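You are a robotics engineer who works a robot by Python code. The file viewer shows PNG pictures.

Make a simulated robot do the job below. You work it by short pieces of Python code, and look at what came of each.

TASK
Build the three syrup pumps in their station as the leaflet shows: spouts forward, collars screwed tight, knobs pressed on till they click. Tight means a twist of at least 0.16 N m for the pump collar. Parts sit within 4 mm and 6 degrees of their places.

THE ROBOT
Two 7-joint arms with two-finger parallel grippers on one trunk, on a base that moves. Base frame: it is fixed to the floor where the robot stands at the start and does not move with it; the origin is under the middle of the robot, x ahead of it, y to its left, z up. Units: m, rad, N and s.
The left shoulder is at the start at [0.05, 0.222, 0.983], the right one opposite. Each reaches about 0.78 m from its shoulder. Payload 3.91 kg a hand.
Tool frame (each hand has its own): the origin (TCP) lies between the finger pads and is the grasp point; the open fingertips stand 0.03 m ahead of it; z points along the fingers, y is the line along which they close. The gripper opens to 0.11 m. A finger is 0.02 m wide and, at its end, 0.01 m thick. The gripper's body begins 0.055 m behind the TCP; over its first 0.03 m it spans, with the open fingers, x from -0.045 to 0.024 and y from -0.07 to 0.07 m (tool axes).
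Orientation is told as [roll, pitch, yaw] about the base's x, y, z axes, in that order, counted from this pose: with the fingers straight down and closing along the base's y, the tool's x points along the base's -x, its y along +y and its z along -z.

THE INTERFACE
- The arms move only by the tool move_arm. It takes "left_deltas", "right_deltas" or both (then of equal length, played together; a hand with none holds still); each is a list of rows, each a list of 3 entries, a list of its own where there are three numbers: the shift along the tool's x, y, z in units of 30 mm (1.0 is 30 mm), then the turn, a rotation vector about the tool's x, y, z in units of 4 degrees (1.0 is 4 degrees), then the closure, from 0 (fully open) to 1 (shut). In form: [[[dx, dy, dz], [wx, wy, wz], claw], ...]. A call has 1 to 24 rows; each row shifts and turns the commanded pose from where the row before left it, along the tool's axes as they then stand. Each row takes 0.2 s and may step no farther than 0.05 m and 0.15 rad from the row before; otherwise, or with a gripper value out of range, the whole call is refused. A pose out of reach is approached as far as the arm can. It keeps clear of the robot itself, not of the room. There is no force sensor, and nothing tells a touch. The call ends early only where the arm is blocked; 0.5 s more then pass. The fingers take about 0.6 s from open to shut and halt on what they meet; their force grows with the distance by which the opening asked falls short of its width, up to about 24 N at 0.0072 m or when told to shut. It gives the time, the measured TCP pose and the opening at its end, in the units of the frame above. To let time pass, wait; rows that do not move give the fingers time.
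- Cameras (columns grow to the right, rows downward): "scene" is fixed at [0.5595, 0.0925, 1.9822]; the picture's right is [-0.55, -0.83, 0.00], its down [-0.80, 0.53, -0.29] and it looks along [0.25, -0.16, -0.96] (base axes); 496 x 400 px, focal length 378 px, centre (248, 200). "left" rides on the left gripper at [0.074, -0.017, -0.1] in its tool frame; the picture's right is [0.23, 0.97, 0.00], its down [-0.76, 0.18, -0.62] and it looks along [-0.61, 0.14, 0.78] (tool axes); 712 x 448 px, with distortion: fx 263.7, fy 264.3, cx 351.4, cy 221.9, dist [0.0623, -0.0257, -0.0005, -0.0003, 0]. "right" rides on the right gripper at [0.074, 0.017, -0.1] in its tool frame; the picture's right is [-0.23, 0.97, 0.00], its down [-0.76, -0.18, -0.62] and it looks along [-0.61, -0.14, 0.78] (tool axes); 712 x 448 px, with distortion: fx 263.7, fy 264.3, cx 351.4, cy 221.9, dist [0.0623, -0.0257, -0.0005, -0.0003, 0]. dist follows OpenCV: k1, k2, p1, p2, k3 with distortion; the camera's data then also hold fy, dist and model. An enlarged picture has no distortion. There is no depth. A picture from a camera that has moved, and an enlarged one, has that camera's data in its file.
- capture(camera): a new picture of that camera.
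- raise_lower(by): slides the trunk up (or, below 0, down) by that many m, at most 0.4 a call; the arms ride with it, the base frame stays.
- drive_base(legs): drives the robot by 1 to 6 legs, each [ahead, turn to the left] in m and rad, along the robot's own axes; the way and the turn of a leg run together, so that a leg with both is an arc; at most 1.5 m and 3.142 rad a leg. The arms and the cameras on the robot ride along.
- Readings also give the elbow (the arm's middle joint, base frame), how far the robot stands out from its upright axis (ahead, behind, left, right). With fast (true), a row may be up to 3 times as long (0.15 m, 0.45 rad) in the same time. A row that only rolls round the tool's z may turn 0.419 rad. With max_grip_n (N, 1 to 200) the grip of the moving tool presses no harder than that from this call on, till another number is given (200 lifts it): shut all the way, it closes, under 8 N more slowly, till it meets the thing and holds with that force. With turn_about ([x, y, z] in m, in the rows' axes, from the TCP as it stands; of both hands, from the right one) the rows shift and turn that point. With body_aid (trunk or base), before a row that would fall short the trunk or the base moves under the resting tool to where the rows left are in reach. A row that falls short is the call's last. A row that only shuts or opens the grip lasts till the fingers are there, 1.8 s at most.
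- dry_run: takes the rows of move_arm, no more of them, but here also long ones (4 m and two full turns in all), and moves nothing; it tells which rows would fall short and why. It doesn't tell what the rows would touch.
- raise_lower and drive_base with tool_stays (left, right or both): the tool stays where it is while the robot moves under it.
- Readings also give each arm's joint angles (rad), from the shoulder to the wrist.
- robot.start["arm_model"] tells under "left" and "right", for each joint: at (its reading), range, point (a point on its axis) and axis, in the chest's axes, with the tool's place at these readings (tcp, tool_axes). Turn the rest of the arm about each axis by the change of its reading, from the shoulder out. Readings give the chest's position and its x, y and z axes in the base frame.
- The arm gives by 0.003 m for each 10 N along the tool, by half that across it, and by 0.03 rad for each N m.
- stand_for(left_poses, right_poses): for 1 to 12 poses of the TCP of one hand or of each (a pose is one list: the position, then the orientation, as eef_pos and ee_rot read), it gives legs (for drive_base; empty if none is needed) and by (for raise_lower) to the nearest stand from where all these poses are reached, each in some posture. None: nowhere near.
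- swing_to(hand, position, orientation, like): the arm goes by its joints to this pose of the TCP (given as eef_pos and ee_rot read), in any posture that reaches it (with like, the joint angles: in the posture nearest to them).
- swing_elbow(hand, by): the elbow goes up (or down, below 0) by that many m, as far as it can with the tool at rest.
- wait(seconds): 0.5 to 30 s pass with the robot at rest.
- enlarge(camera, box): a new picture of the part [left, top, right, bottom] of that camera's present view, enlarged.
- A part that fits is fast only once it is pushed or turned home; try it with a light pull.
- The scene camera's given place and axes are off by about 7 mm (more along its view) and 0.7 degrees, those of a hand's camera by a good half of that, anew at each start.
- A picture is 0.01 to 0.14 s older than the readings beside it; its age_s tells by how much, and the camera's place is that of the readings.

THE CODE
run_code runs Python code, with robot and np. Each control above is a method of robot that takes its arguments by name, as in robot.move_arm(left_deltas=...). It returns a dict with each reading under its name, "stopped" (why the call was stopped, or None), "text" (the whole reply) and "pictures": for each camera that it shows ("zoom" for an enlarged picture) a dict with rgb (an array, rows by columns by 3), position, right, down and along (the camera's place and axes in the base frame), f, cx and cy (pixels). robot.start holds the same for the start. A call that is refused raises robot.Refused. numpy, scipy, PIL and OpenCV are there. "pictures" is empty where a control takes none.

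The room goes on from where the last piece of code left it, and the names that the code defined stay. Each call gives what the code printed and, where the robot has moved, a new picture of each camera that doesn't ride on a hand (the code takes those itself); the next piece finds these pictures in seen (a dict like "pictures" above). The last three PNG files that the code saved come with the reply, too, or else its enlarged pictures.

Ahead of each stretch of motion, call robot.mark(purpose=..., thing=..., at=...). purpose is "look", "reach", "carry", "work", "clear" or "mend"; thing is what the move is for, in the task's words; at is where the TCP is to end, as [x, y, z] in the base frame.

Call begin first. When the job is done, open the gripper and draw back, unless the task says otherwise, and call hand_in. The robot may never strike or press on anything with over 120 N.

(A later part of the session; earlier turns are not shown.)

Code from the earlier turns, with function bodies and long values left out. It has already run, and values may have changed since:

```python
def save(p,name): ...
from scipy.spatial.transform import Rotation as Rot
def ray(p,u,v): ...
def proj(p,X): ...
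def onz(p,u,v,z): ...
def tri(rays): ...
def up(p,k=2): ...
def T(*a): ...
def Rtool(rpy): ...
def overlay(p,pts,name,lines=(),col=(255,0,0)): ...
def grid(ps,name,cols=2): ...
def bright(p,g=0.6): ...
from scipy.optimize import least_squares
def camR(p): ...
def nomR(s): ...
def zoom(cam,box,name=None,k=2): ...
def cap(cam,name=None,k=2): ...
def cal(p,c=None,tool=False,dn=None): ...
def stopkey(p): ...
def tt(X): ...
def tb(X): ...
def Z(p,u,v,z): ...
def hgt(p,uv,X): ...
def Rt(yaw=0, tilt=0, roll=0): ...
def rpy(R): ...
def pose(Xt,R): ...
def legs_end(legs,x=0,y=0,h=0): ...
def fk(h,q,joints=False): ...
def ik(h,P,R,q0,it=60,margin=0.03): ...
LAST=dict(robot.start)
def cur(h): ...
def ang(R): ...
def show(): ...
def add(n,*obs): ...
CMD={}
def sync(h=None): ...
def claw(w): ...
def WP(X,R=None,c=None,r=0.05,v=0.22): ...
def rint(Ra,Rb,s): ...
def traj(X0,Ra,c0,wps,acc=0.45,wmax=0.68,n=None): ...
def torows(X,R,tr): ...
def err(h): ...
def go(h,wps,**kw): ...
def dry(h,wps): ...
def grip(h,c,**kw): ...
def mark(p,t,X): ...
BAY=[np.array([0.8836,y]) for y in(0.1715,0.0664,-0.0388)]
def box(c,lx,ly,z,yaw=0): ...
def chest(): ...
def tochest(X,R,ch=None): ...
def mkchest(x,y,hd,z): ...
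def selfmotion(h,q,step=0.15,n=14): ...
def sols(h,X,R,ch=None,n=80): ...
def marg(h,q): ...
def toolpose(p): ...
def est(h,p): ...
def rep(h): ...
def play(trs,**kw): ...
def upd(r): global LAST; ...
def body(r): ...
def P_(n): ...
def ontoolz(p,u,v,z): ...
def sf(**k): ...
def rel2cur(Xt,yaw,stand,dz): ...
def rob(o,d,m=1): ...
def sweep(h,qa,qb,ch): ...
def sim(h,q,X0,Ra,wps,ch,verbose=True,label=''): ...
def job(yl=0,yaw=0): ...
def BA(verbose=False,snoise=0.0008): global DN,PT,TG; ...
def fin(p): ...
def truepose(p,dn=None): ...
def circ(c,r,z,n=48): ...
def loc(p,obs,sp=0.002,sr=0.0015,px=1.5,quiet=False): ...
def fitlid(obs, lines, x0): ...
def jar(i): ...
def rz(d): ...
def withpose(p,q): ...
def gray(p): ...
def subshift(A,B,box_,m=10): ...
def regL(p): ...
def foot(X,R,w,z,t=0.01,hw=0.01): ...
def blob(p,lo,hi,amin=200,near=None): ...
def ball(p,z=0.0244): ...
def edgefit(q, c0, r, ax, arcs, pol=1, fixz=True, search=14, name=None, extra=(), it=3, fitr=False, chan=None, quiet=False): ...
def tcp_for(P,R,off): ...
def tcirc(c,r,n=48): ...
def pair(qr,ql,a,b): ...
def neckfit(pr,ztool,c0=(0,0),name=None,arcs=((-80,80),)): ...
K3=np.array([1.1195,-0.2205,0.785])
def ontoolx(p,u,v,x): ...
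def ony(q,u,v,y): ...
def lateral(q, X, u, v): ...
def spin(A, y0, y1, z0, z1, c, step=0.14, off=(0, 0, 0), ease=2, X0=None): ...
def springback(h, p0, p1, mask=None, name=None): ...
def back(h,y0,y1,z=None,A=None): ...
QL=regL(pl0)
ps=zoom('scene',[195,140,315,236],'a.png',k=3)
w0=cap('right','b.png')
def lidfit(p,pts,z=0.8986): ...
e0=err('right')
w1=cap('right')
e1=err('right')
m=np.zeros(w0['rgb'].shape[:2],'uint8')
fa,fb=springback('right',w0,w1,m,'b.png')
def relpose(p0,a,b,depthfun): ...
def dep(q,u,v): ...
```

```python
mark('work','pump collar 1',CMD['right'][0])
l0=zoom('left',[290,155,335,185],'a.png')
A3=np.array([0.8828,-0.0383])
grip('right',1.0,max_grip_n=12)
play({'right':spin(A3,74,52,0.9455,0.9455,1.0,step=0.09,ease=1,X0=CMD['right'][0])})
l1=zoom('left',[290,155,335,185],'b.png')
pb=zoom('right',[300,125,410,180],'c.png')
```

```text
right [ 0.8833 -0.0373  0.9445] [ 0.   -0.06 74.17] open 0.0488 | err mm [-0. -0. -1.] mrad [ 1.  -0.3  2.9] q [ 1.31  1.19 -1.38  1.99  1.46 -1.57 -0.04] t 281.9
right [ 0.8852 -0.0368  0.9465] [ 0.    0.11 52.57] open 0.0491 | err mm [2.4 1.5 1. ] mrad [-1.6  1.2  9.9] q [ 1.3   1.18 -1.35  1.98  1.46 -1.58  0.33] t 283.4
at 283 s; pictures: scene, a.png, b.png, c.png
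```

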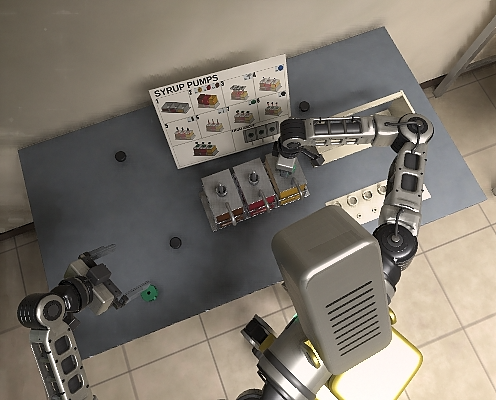

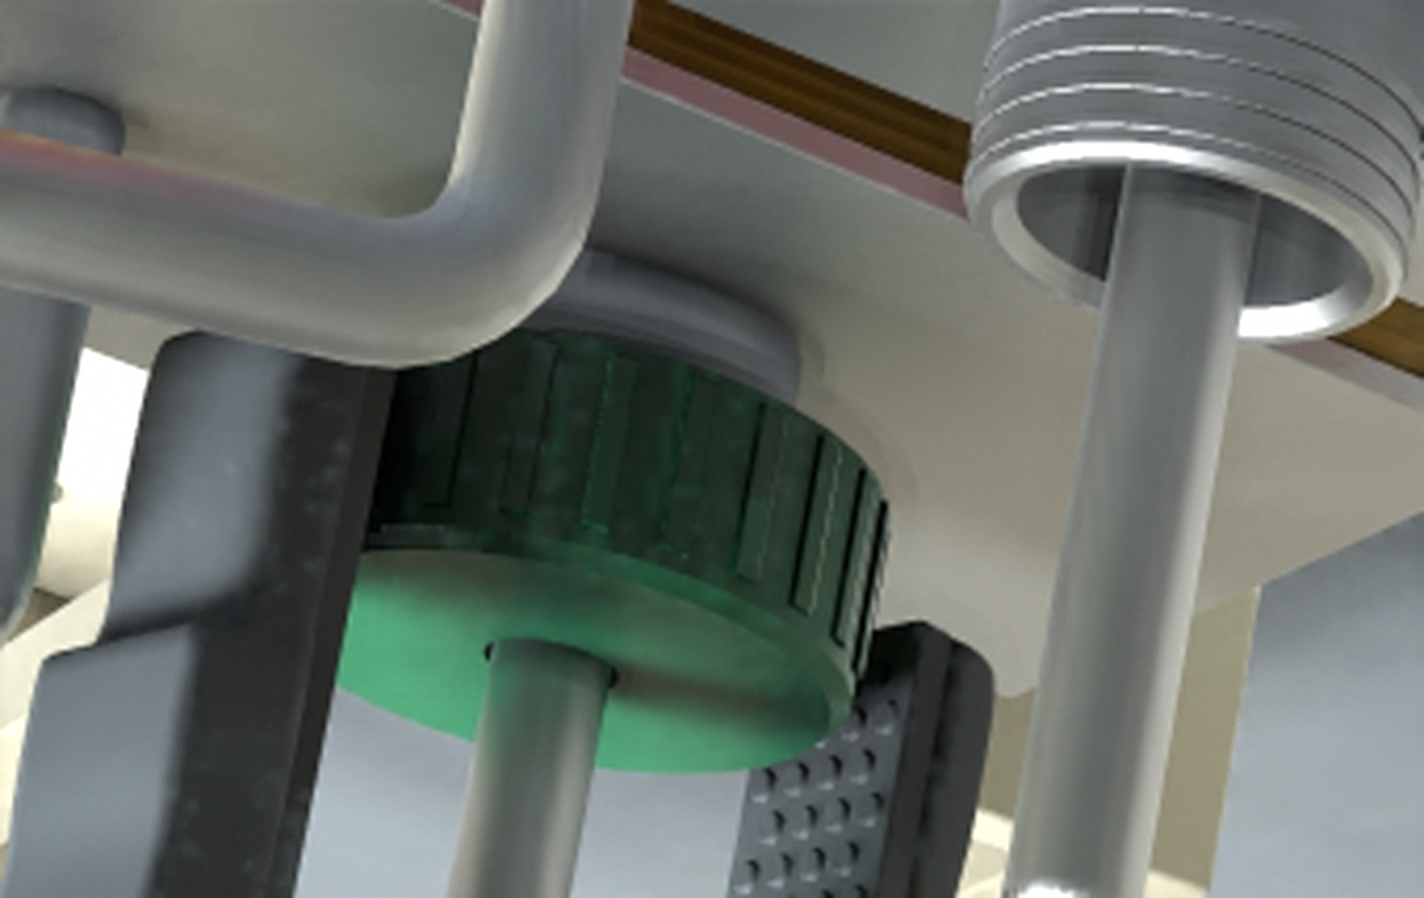

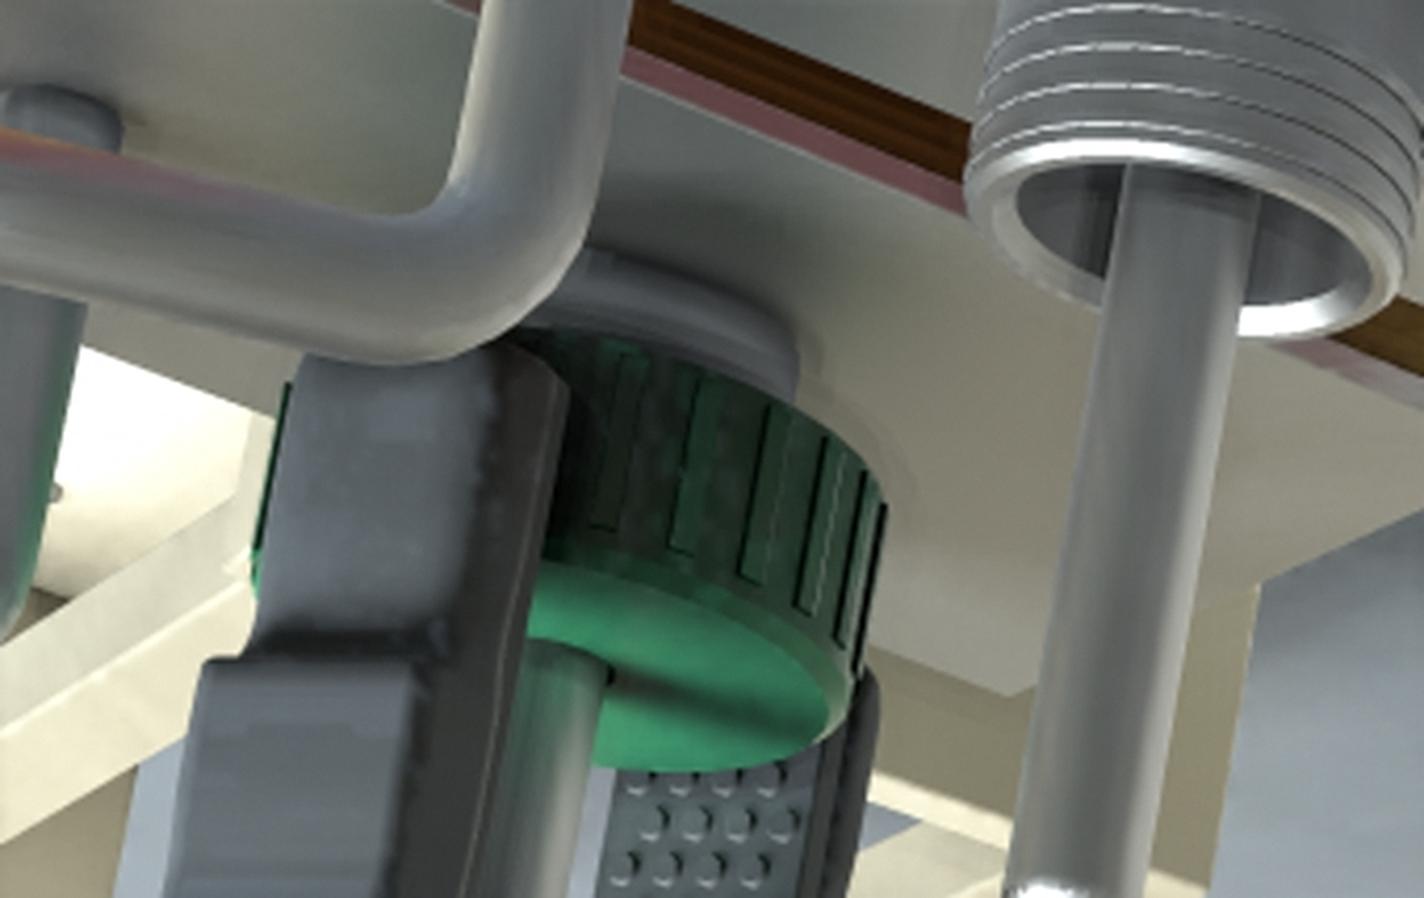

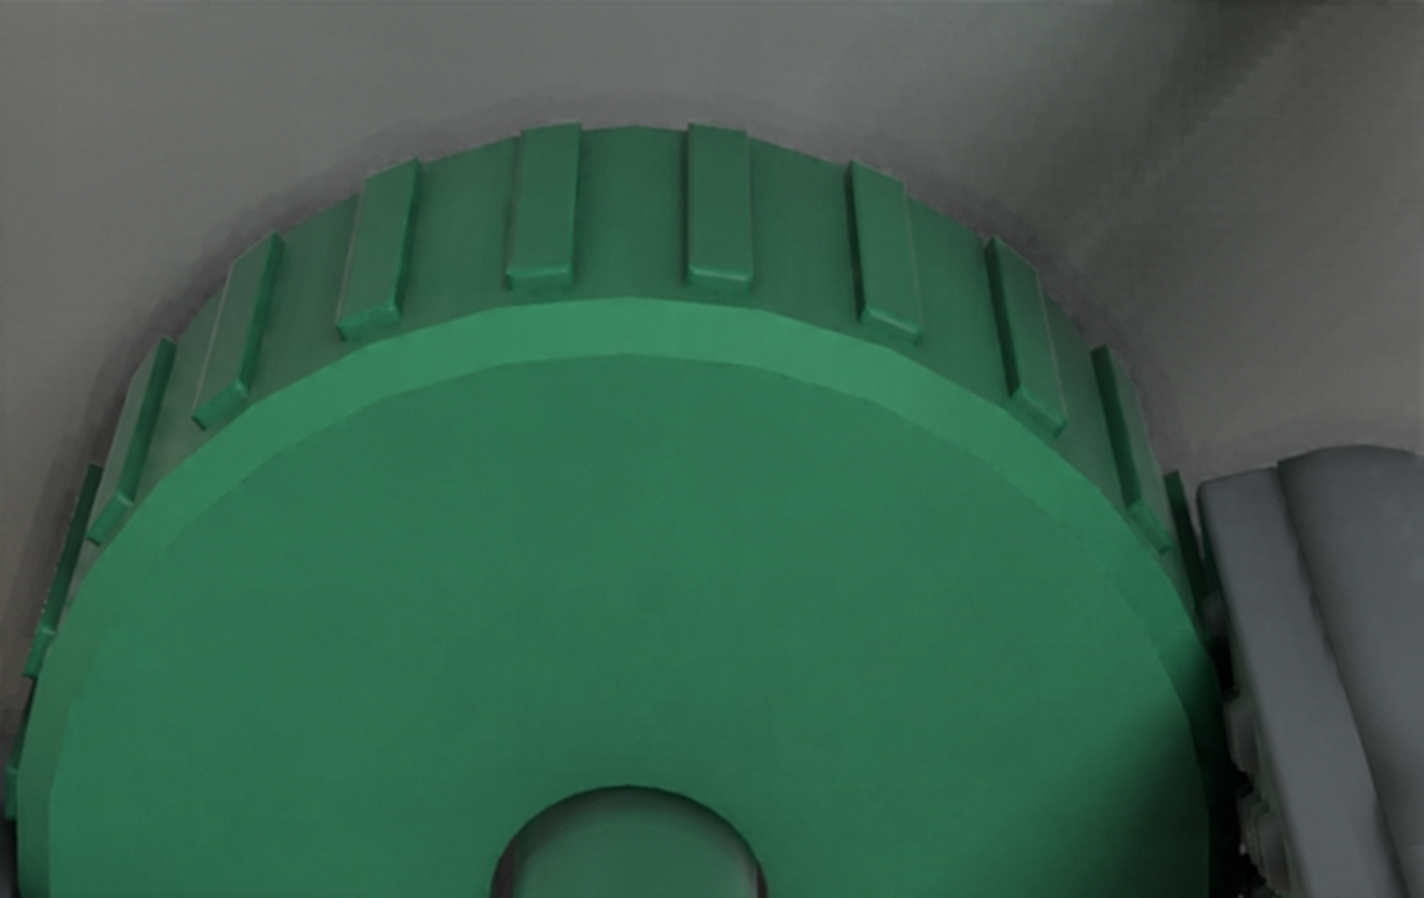

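```python
pw=cap('right','a.png')
ps=zoom('scene',[255,45,345,175],'b.png',k=2)
pl=zoom('left',[335,150,400,250],'c.png')
```

```text
at 283 s; pictures: a.png, b.png, c.png
```

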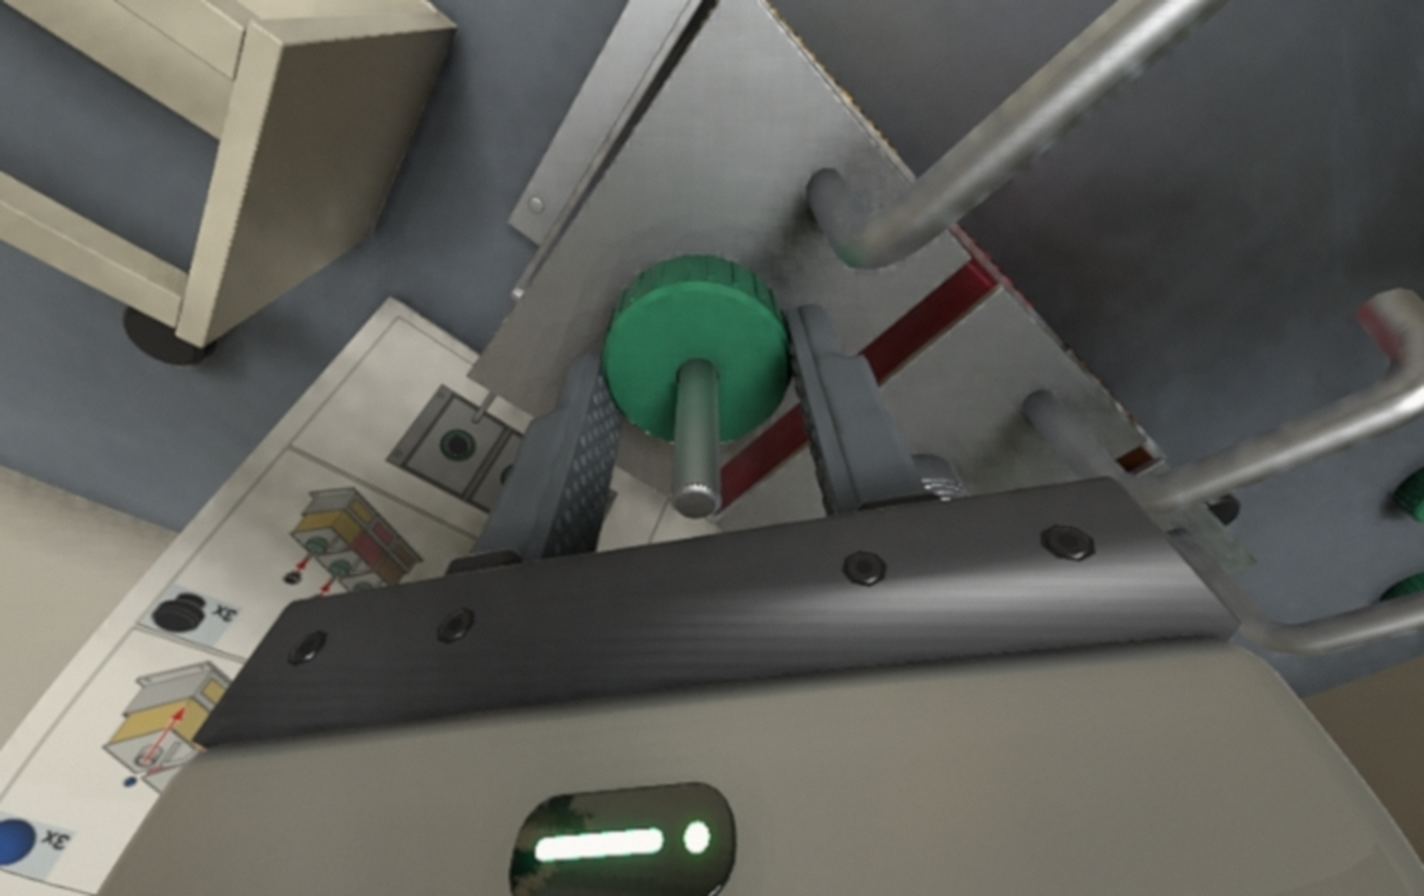

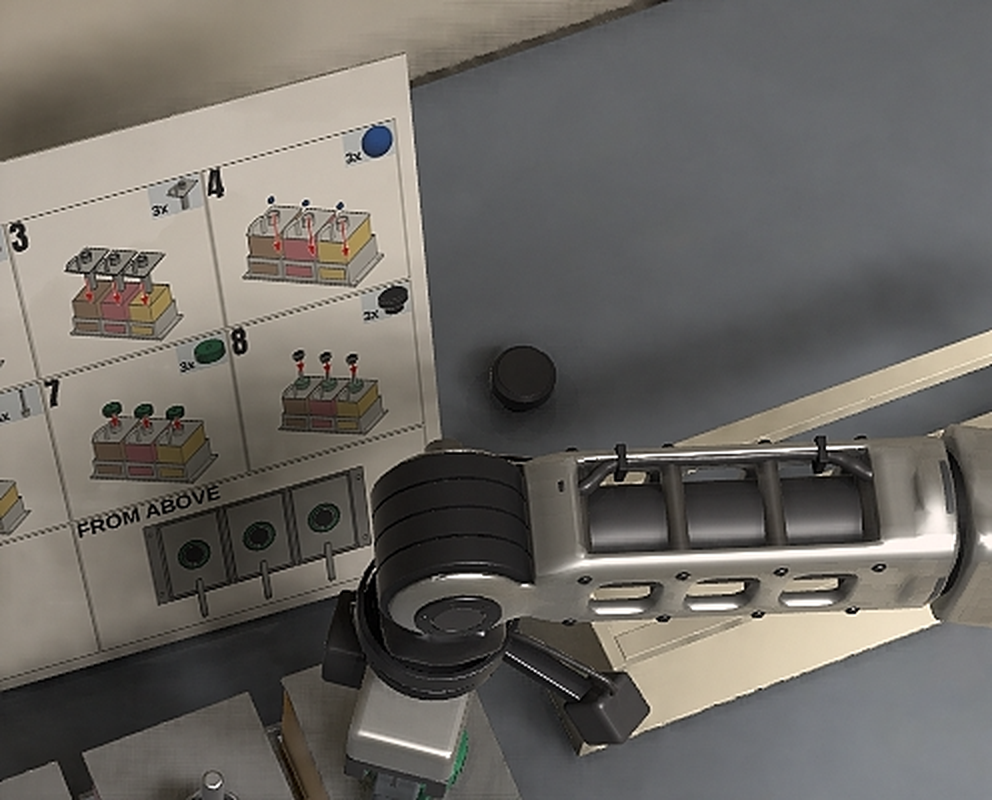

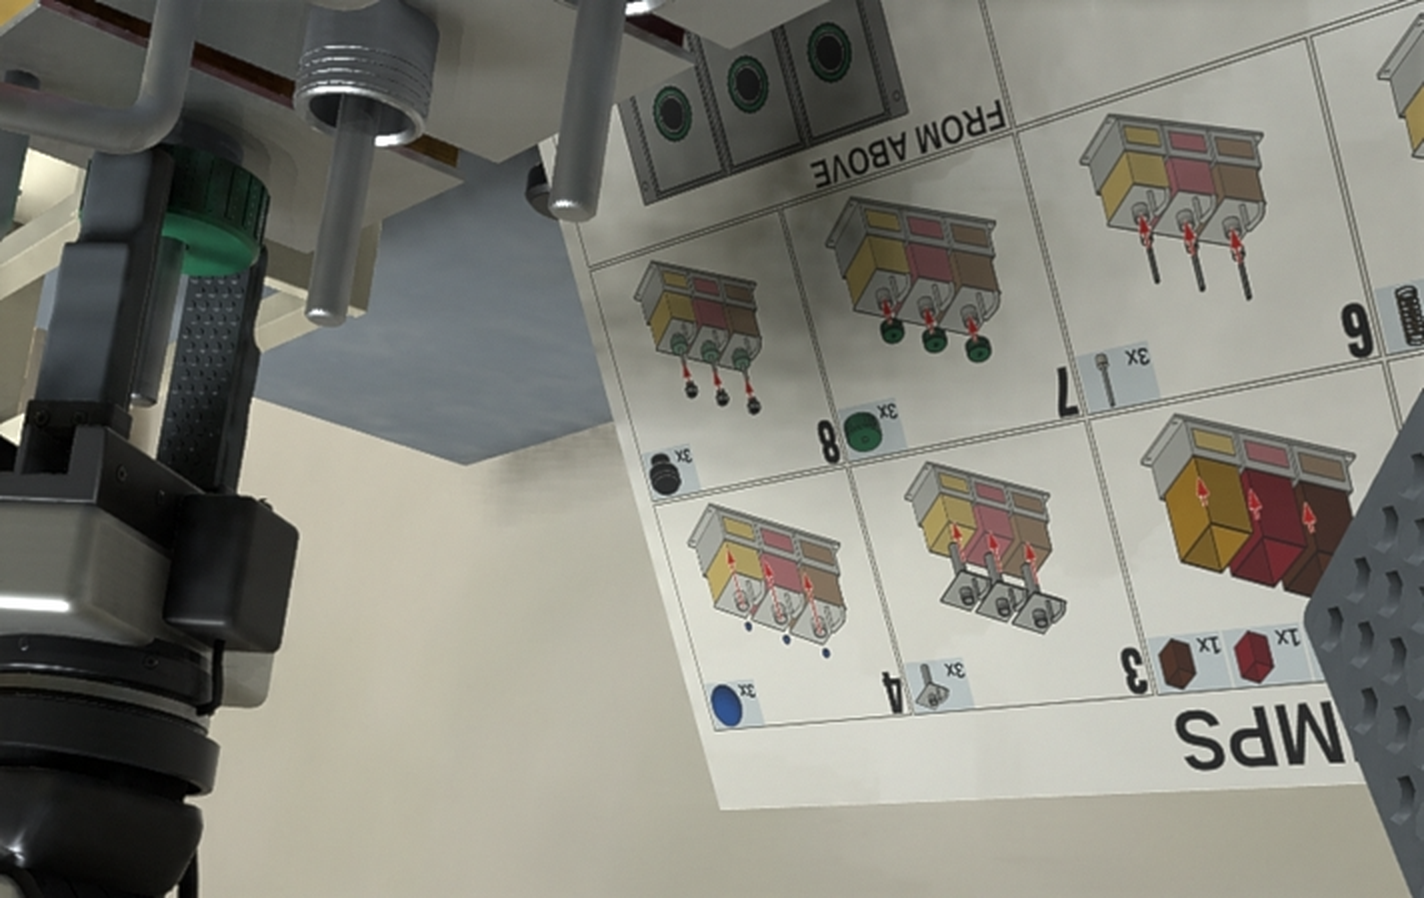

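```python
ql=withpose(pl,QL); qs=cal(ps); qw=cal(pw)
print('leaflet top right',pair(ql,qs,(720,808),(406,54)))
print('leaflet line end',pair(ql,qs,(590,268),(424,426)),pair(qw,qs,(291,448),(424,426)))
print('leaflet bottom right',Z(pw,390,297,0.761))
print('rack back-left top',Z(pw,205,347,0.8812),Z(pw,178,335,0.8812),'rail',Z(pw,0,215,0.8812),Z(pw,0,172,0.8812))
q0=np.array(LAST['right_joint angles'])
for hz in (1.163,1.12,1.09):
  for t in (12,16,20,24):
    Rk=Rt(178,-t); Xk=tcp_for([K3[0],K3[1],0.777],Rk,[0,0,0.019])
    P_0,R_0=tochest(Xk,Rk,mkchest(0.3984,0.057,26.2,hz)); qq=q0.copy(); qq[6]=-2; q,ok=ik('right',P_0,R_0,qq,it=200)
    print(hz,t,ok,np.round(q,2))
```

```text
leaflet top right (array([ 1.1815, -0.1504,  1.0237]), array([0.1, 0.1]))
leaflet line end (array([ 1.0788, -0.1332,  0.8462]), array([0.3, 0.3])) (array([ 1.0772, -0.1324,  0.8488]), array([0.1, 0.1]))
leaflet bottom right [ 1.0353 -0.1405  0.761 ]
rack back-left top [ 1.0057 -0.1584  0.8812] [ 1.0062 -0.1662  0.8812] rail [ 0.9948 -0.2146  0.8812] [ 0.9798 -0.215   0.8812]
1.163 12 True [ 1.11  0.88 -1.37  0.57  1.51 -1.03 -2.97]
1.163 16 True [ 1.08  0.96 -1.39  0.73  1.47 -0.95 -2.86]
1.163 20 True [ 1.06  1.02 -1.41  0.85  1.42 -0.86 -2.76]
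1.163 24 True [ 1.04  1.06 -1.43  0.95  1.35 -0.77 -2.66]
1.12 12 True [ 1.17  0.97 -1.37  0.73  1.46 -1.12 -2.89]
1.12 16 True [ 1.15  1.04 -1.38  0.86  1.42 -1.04 -2.8 ]
1.12 20 True [ 1.13  1.09 -1.39  0.97  1.38 -0.96 -2.72]
1.12 24 True [ 1.11  1.14 -1.41  1.06  1.32 -0.87 -2.63]
1.09 12 True [ 1.22  1.02 -1.35  0.8   1.43 -1.19 -2.86]
1.09 16 True [ 1.2   1.08 -1.36  0.93  1.4  -1.11 -2.78]
1.09 20 True [ 1.17  1.13 -1.37  1.03  1.36 -1.03 -2.7 ]
1.09 24 True [ 1.15  1.18 -1.39  1.12  1.31 -0.95 -2.62]
at 283 s; pictures: none, as the robot has not moved
```

```python
print([np.round(ontoolz(pw,*uv,-0.055),4) for uv in [(292,603),(1113,478)]],[np.round(ontoolx(pw,*uv,0.0),4) for uv in []])
TK=-15; Rk=Rt(170,TK); OFFK=np.array([0,0,0.019])
Xk=tcp_for([K3[0],K3[1],0.777],Rk,OFFK); print(Xk)
X0=CMD['right'][0]
w=[WP([X0[0],X0[1],1.02],Rt(54),r=0.01,v=0.12),WP([0.97,-0.17,1.025],Rt(115,-5),r=0.06),WP(Xk+[-0.012,-0.006,0.17],Rt(165,TK),r=0.04),WP(Xk+[0,-0.002,0.07],Rk,r=0.02,v=0.15),WP(Xk+[0,-0.001,0.035],Rk,v=0.08)]
q=sim('right',LAST['right_joint angles'],*CMD['right'],w+[WP(Xk,Rk)],None)
dry('right',w+[WP(Xk,Rk)])
```

```text
[array([ 0.0218, -0.0555, -0.055 ]), array([ 0.0218,  0.0554, -0.055 ])] []
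[ 1.1147 -0.2196  0.7954]
 [ 0.883 -0.038  1.02 ] [ 1.44  1.18 -1.27  1.98  1.6  -1.76  0.32] ok margin 0.25 j6 dq 0.06
 [ 0.97  -0.17   1.025] [ 1.45  1.34 -1.28  1.65  1.47 -1.78 -1.26] ok margin 0.22 j6 dq 0.19
 [ 1.103 -0.226  0.965] [ 1.38  1.16 -1.34  1.07  1.32 -1.37 -2.5 ] ok margin 0.24 j6 dq 0.18
 [ 1.115 -0.222  0.865] [ 1.2   1.04 -1.37  0.88  1.38 -1.12 -2.64] ok margin 0.36 j7 dq 0.07
 [ 1.115 -0.221  0.83 ] [ 1.14  0.99 -1.38  0.79  1.4  -1.05 -2.67] ok margin 0.33 j7 dq 0.04
 [ 1.115 -0.22   0.795] [ 1.08  0.91 -1.37  0.67  1.43 -0.98 -2.72] ok margin 0.28 j7 dq 0.06
25 rows: every row is in reach
at 283 s; pictures: scene
```

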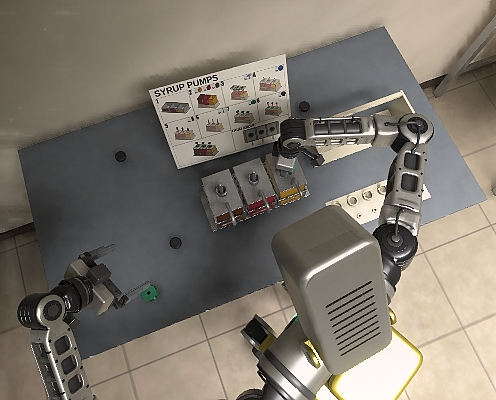

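```python
mark('clear','pump collar 1',[X0[0],X0[1],1.02])
grip('right',claw(0.0575))
mark('reach','knob 1',Xk)
go('right',w)
pr=zoom('right',[260,60,460,230],'a.png')
overlay(cal(pr),[],'a.png',[circ(K3,0.016,0.785),circ(K3,0.019,0.782),circ(K3,0.012,0.7595)])
pw=cap('right','b.png')
pl0=zoom('left',[260,40,460,190]); QL=regL(pl0)
pd=withpose(zoom('left',[275,140,385,215]),QL)
overlay(pd,[],'c.png',[circ([0.8825,-0.0387],0.0245,0.9287),circ([0.8825,-0.0387],0.005,0.9745)])
```

```text
right [ 0.8854 -0.0365  0.9466] [ 0.    0.   52.57] open 0.0571 | err mm [2.6 1.8 1.1] mrad [0.  0.  9.9] q [ 1.3   1.18 -1.35  1.98  1.46 -1.58  0.33] t 283.9
right [ 1.1145 -0.2196  0.8309] [ -0.06  14.73 170.37] open 0.0571 | err mm [-0.2  1.   0.5] mrad [1.8 4.6 6.7] q [ 1.12  1.   -1.31  0.8   1.36 -1.09 -2.68] t 289.1
left shift px [ 0.03 -0.65  0.98]
at 289 s; pictures: scene, a.png, b.png, c.png
```

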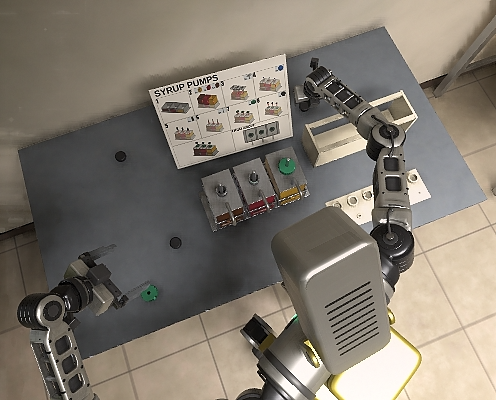

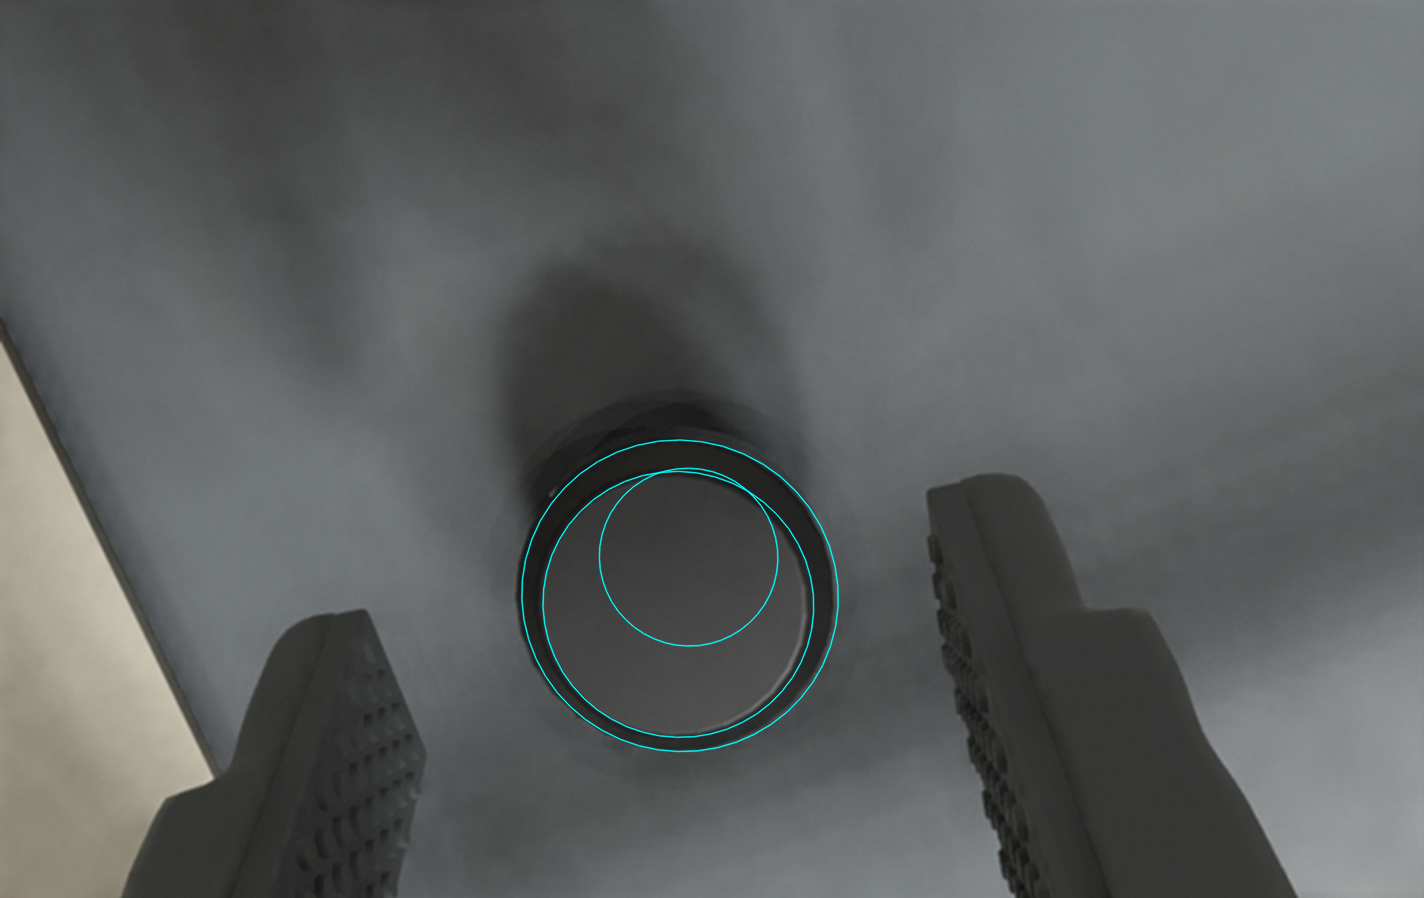

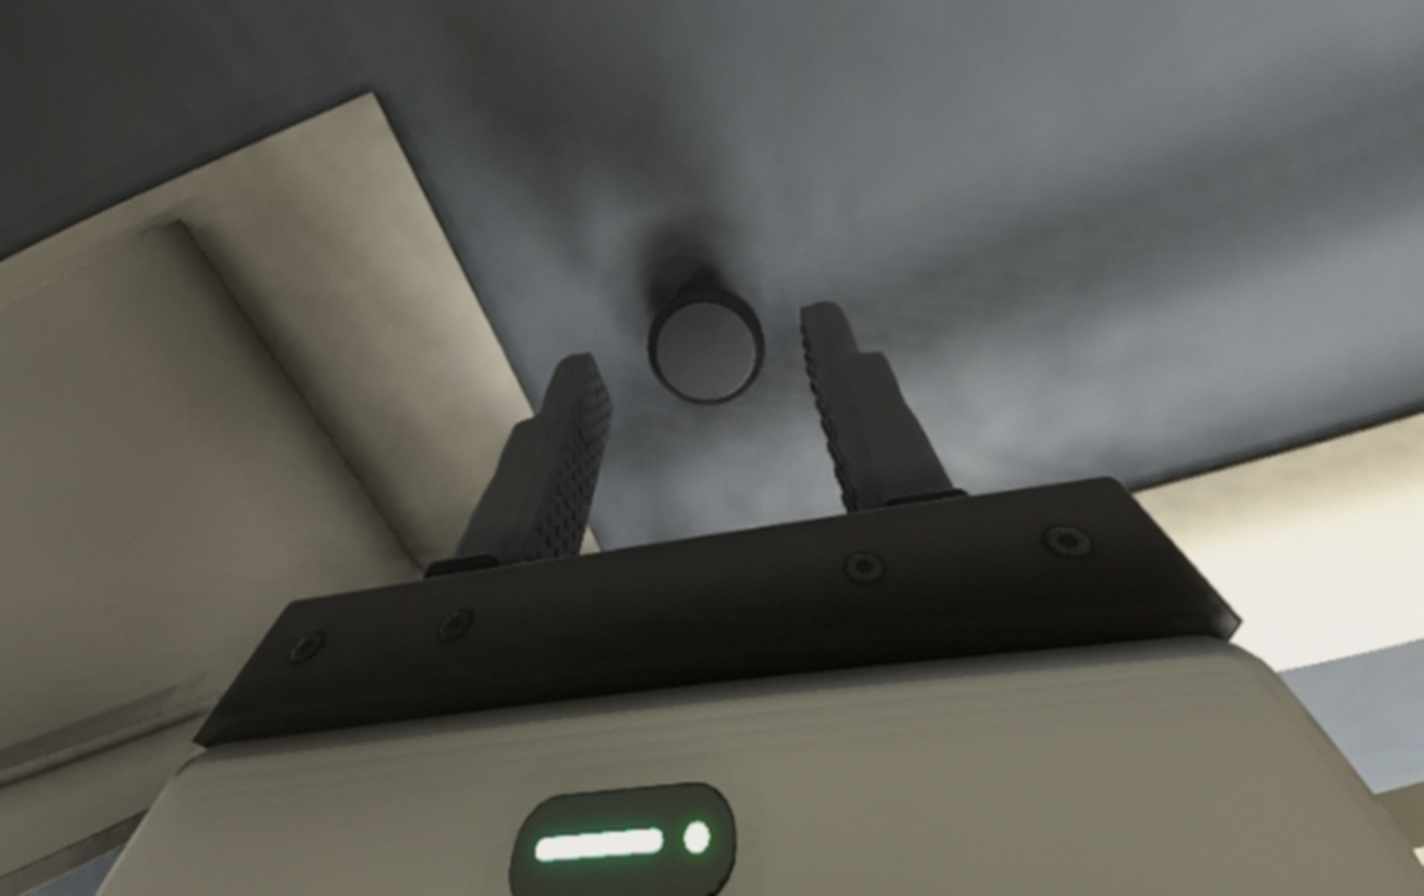

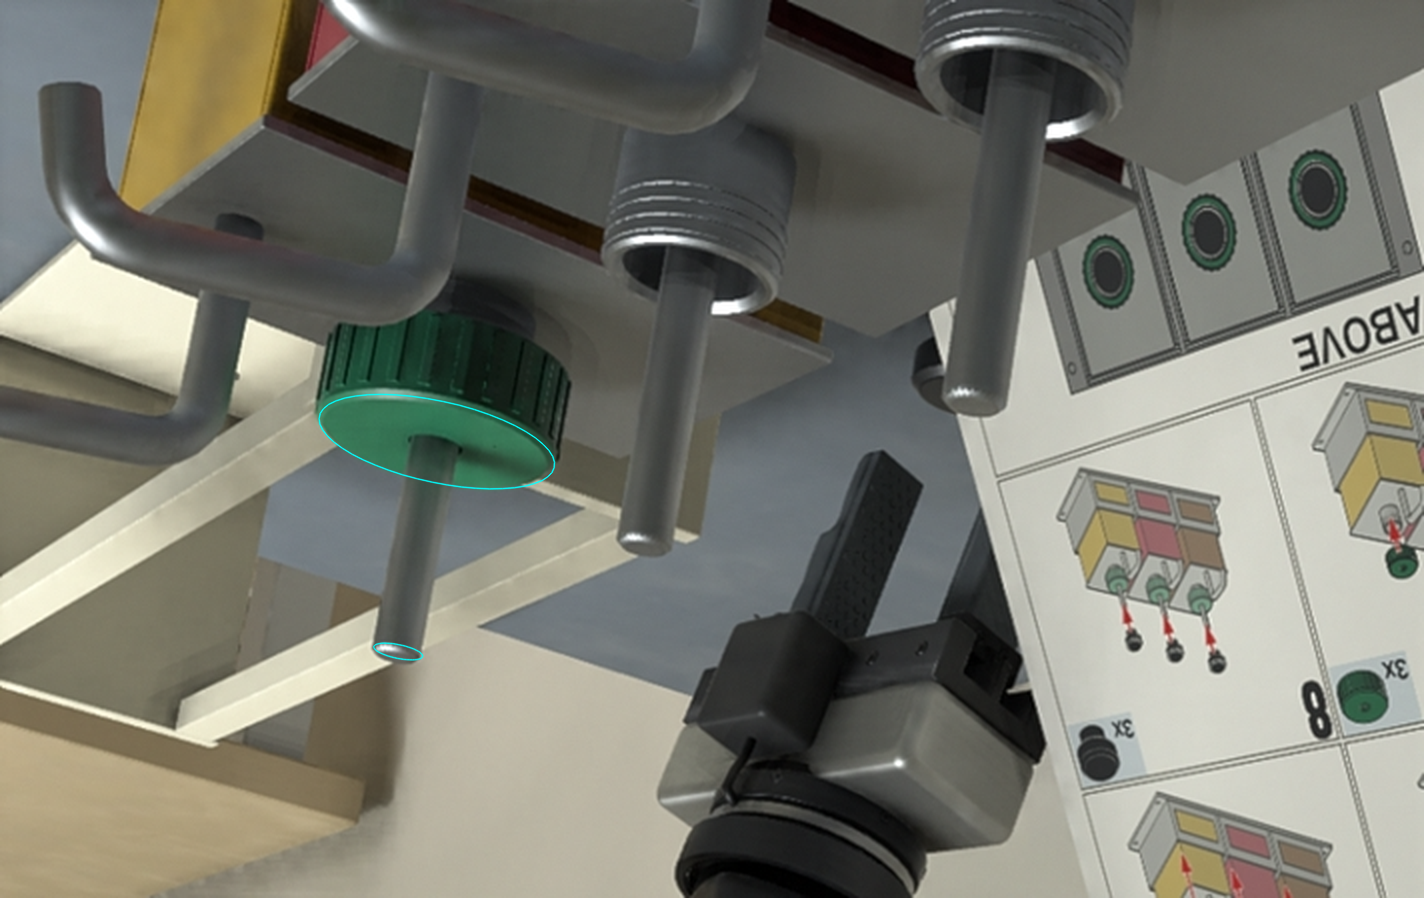

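```python
kk=Z(pr,675,604,0.785); print(kk)
Xk=tcp_for([kk[0],kk[1]-0.0004,0.777],Rk,OFFK)
go('right',[WP(Xk,Rk,v=0.07)])
pr0=zoom('right',[260,60,460,230],'b.png')
print(Z(pr0,660,690,0.785))
overlay(cal(pr0),[],'b.png',[circ(kk,0.016,0.785),circ(kk,0.019,0.782)])
```

```text
[ 1.1202 -0.2205  0.785 ]
right [ 1.1141 -0.2196  0.793 ] [  0.06  14.73 170.25] open 0.0571 | err mm [-1.3  0.4 -2.4] mrad [-0.1  4.9  4.1] q [ 1.09  0.93 -1.37  0.7   1.43 -1.   -2.72] t 290.0
[ 1.1187 -0.2231  0.785 ]
at 290 s; pictures: scene, b.png
```

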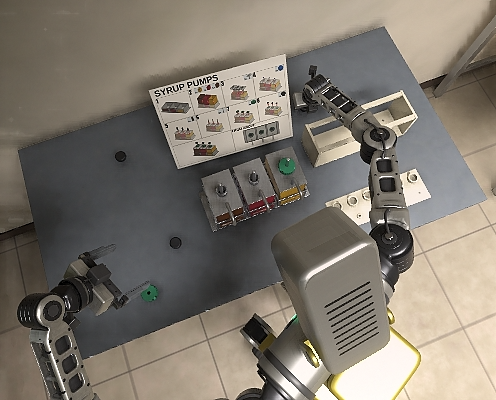

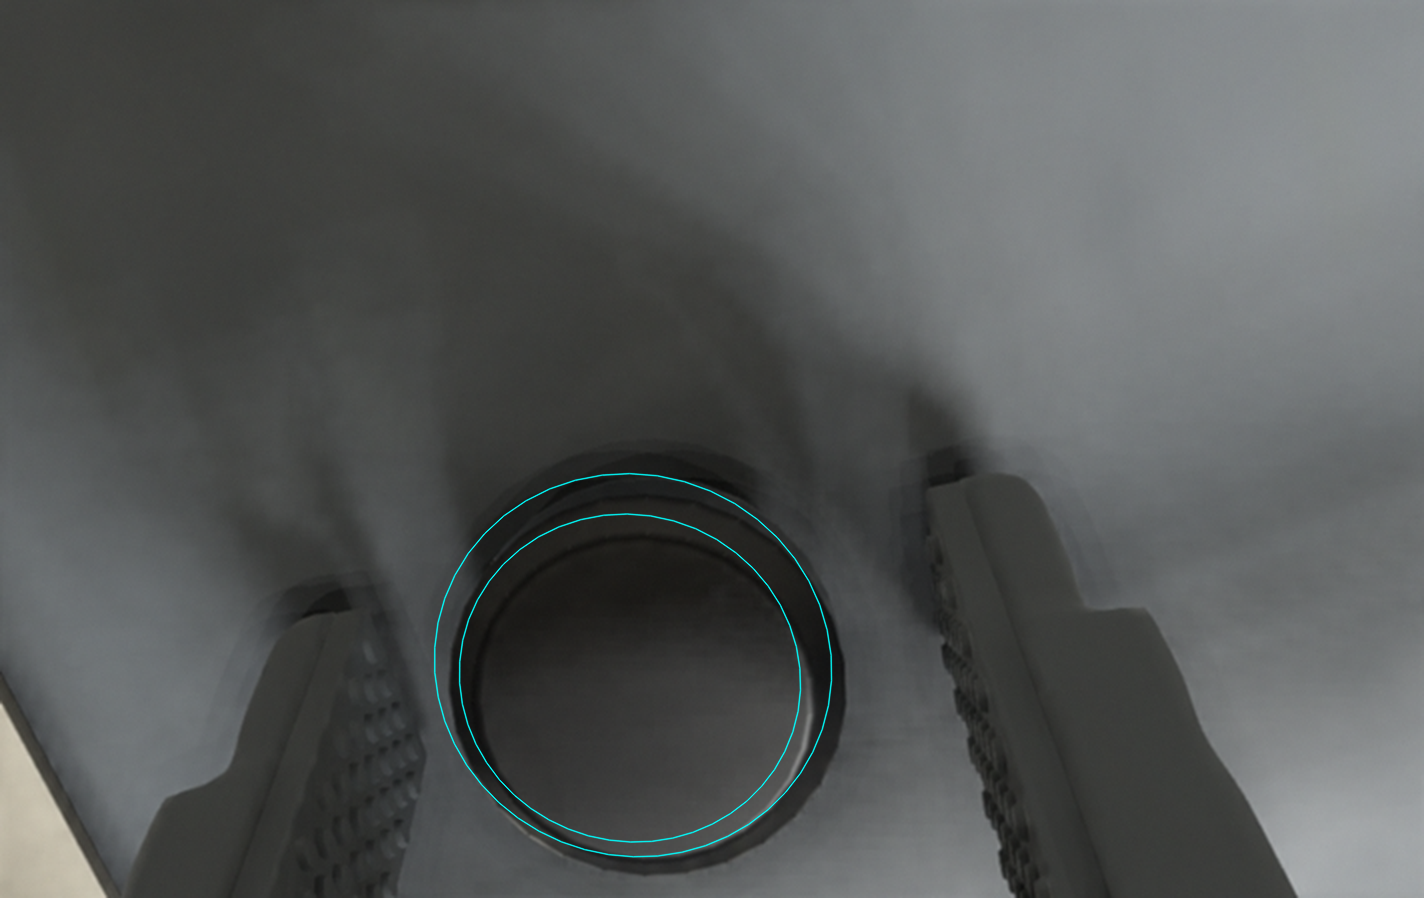

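```python
grip('right',1.0,max_grip_n=22)
pr=zoom('right',[300,140,410,230],'a.png')
AXK=(Rk.T@np.array([0,0,-1.]));print(AXK)
def kcirc(c,ax,r,d,n=48):
    ax=np.array(ax)/np.linalg.norm(ax); e2=np.cross(ax,[1,0,0]); e2/=np.linalg.norm(e2); e1=np.cross(e2,ax)
    return [np.array(c)+d*ax+r*(np.cos(a)*e1+np.sin(a)*e2) for a in np.linspace(0,2*np.pi,n+1)]
def kaxes(ax):
    ax=np.array(ax)/np.linalg.norm(ax); e2=np.cross(ax,[1,0,0]); e2/=np.linalg.norm(e2); return np.stack([np.cross(e2,ax),e2,ax],1)
qt=cal(pr,tool=True); c0=OFFK-0.008*AXK
overlay(qt,[],'b.png',[kcirc(c0,AXK,0.016,0),kcirc(c0,AXK,0.019,0.003),kcirc(c0,AXK,0.019,0.0125)])
```

```text
right [ 1.1137 -0.2201  0.7932] [ -0.06  15.01 170.37] open 0.0366 | err mm [-1.7 -0.1 -2.2] mrad [ 0.9 -0.4  6.7] q [ 1.09  0.94 -1.37  0.71  1.42 -0.99 -2.71] t 290.6
[-0.2588  0.      0.9659]
at 291 s; pictures: scene, a.png, b.png
```

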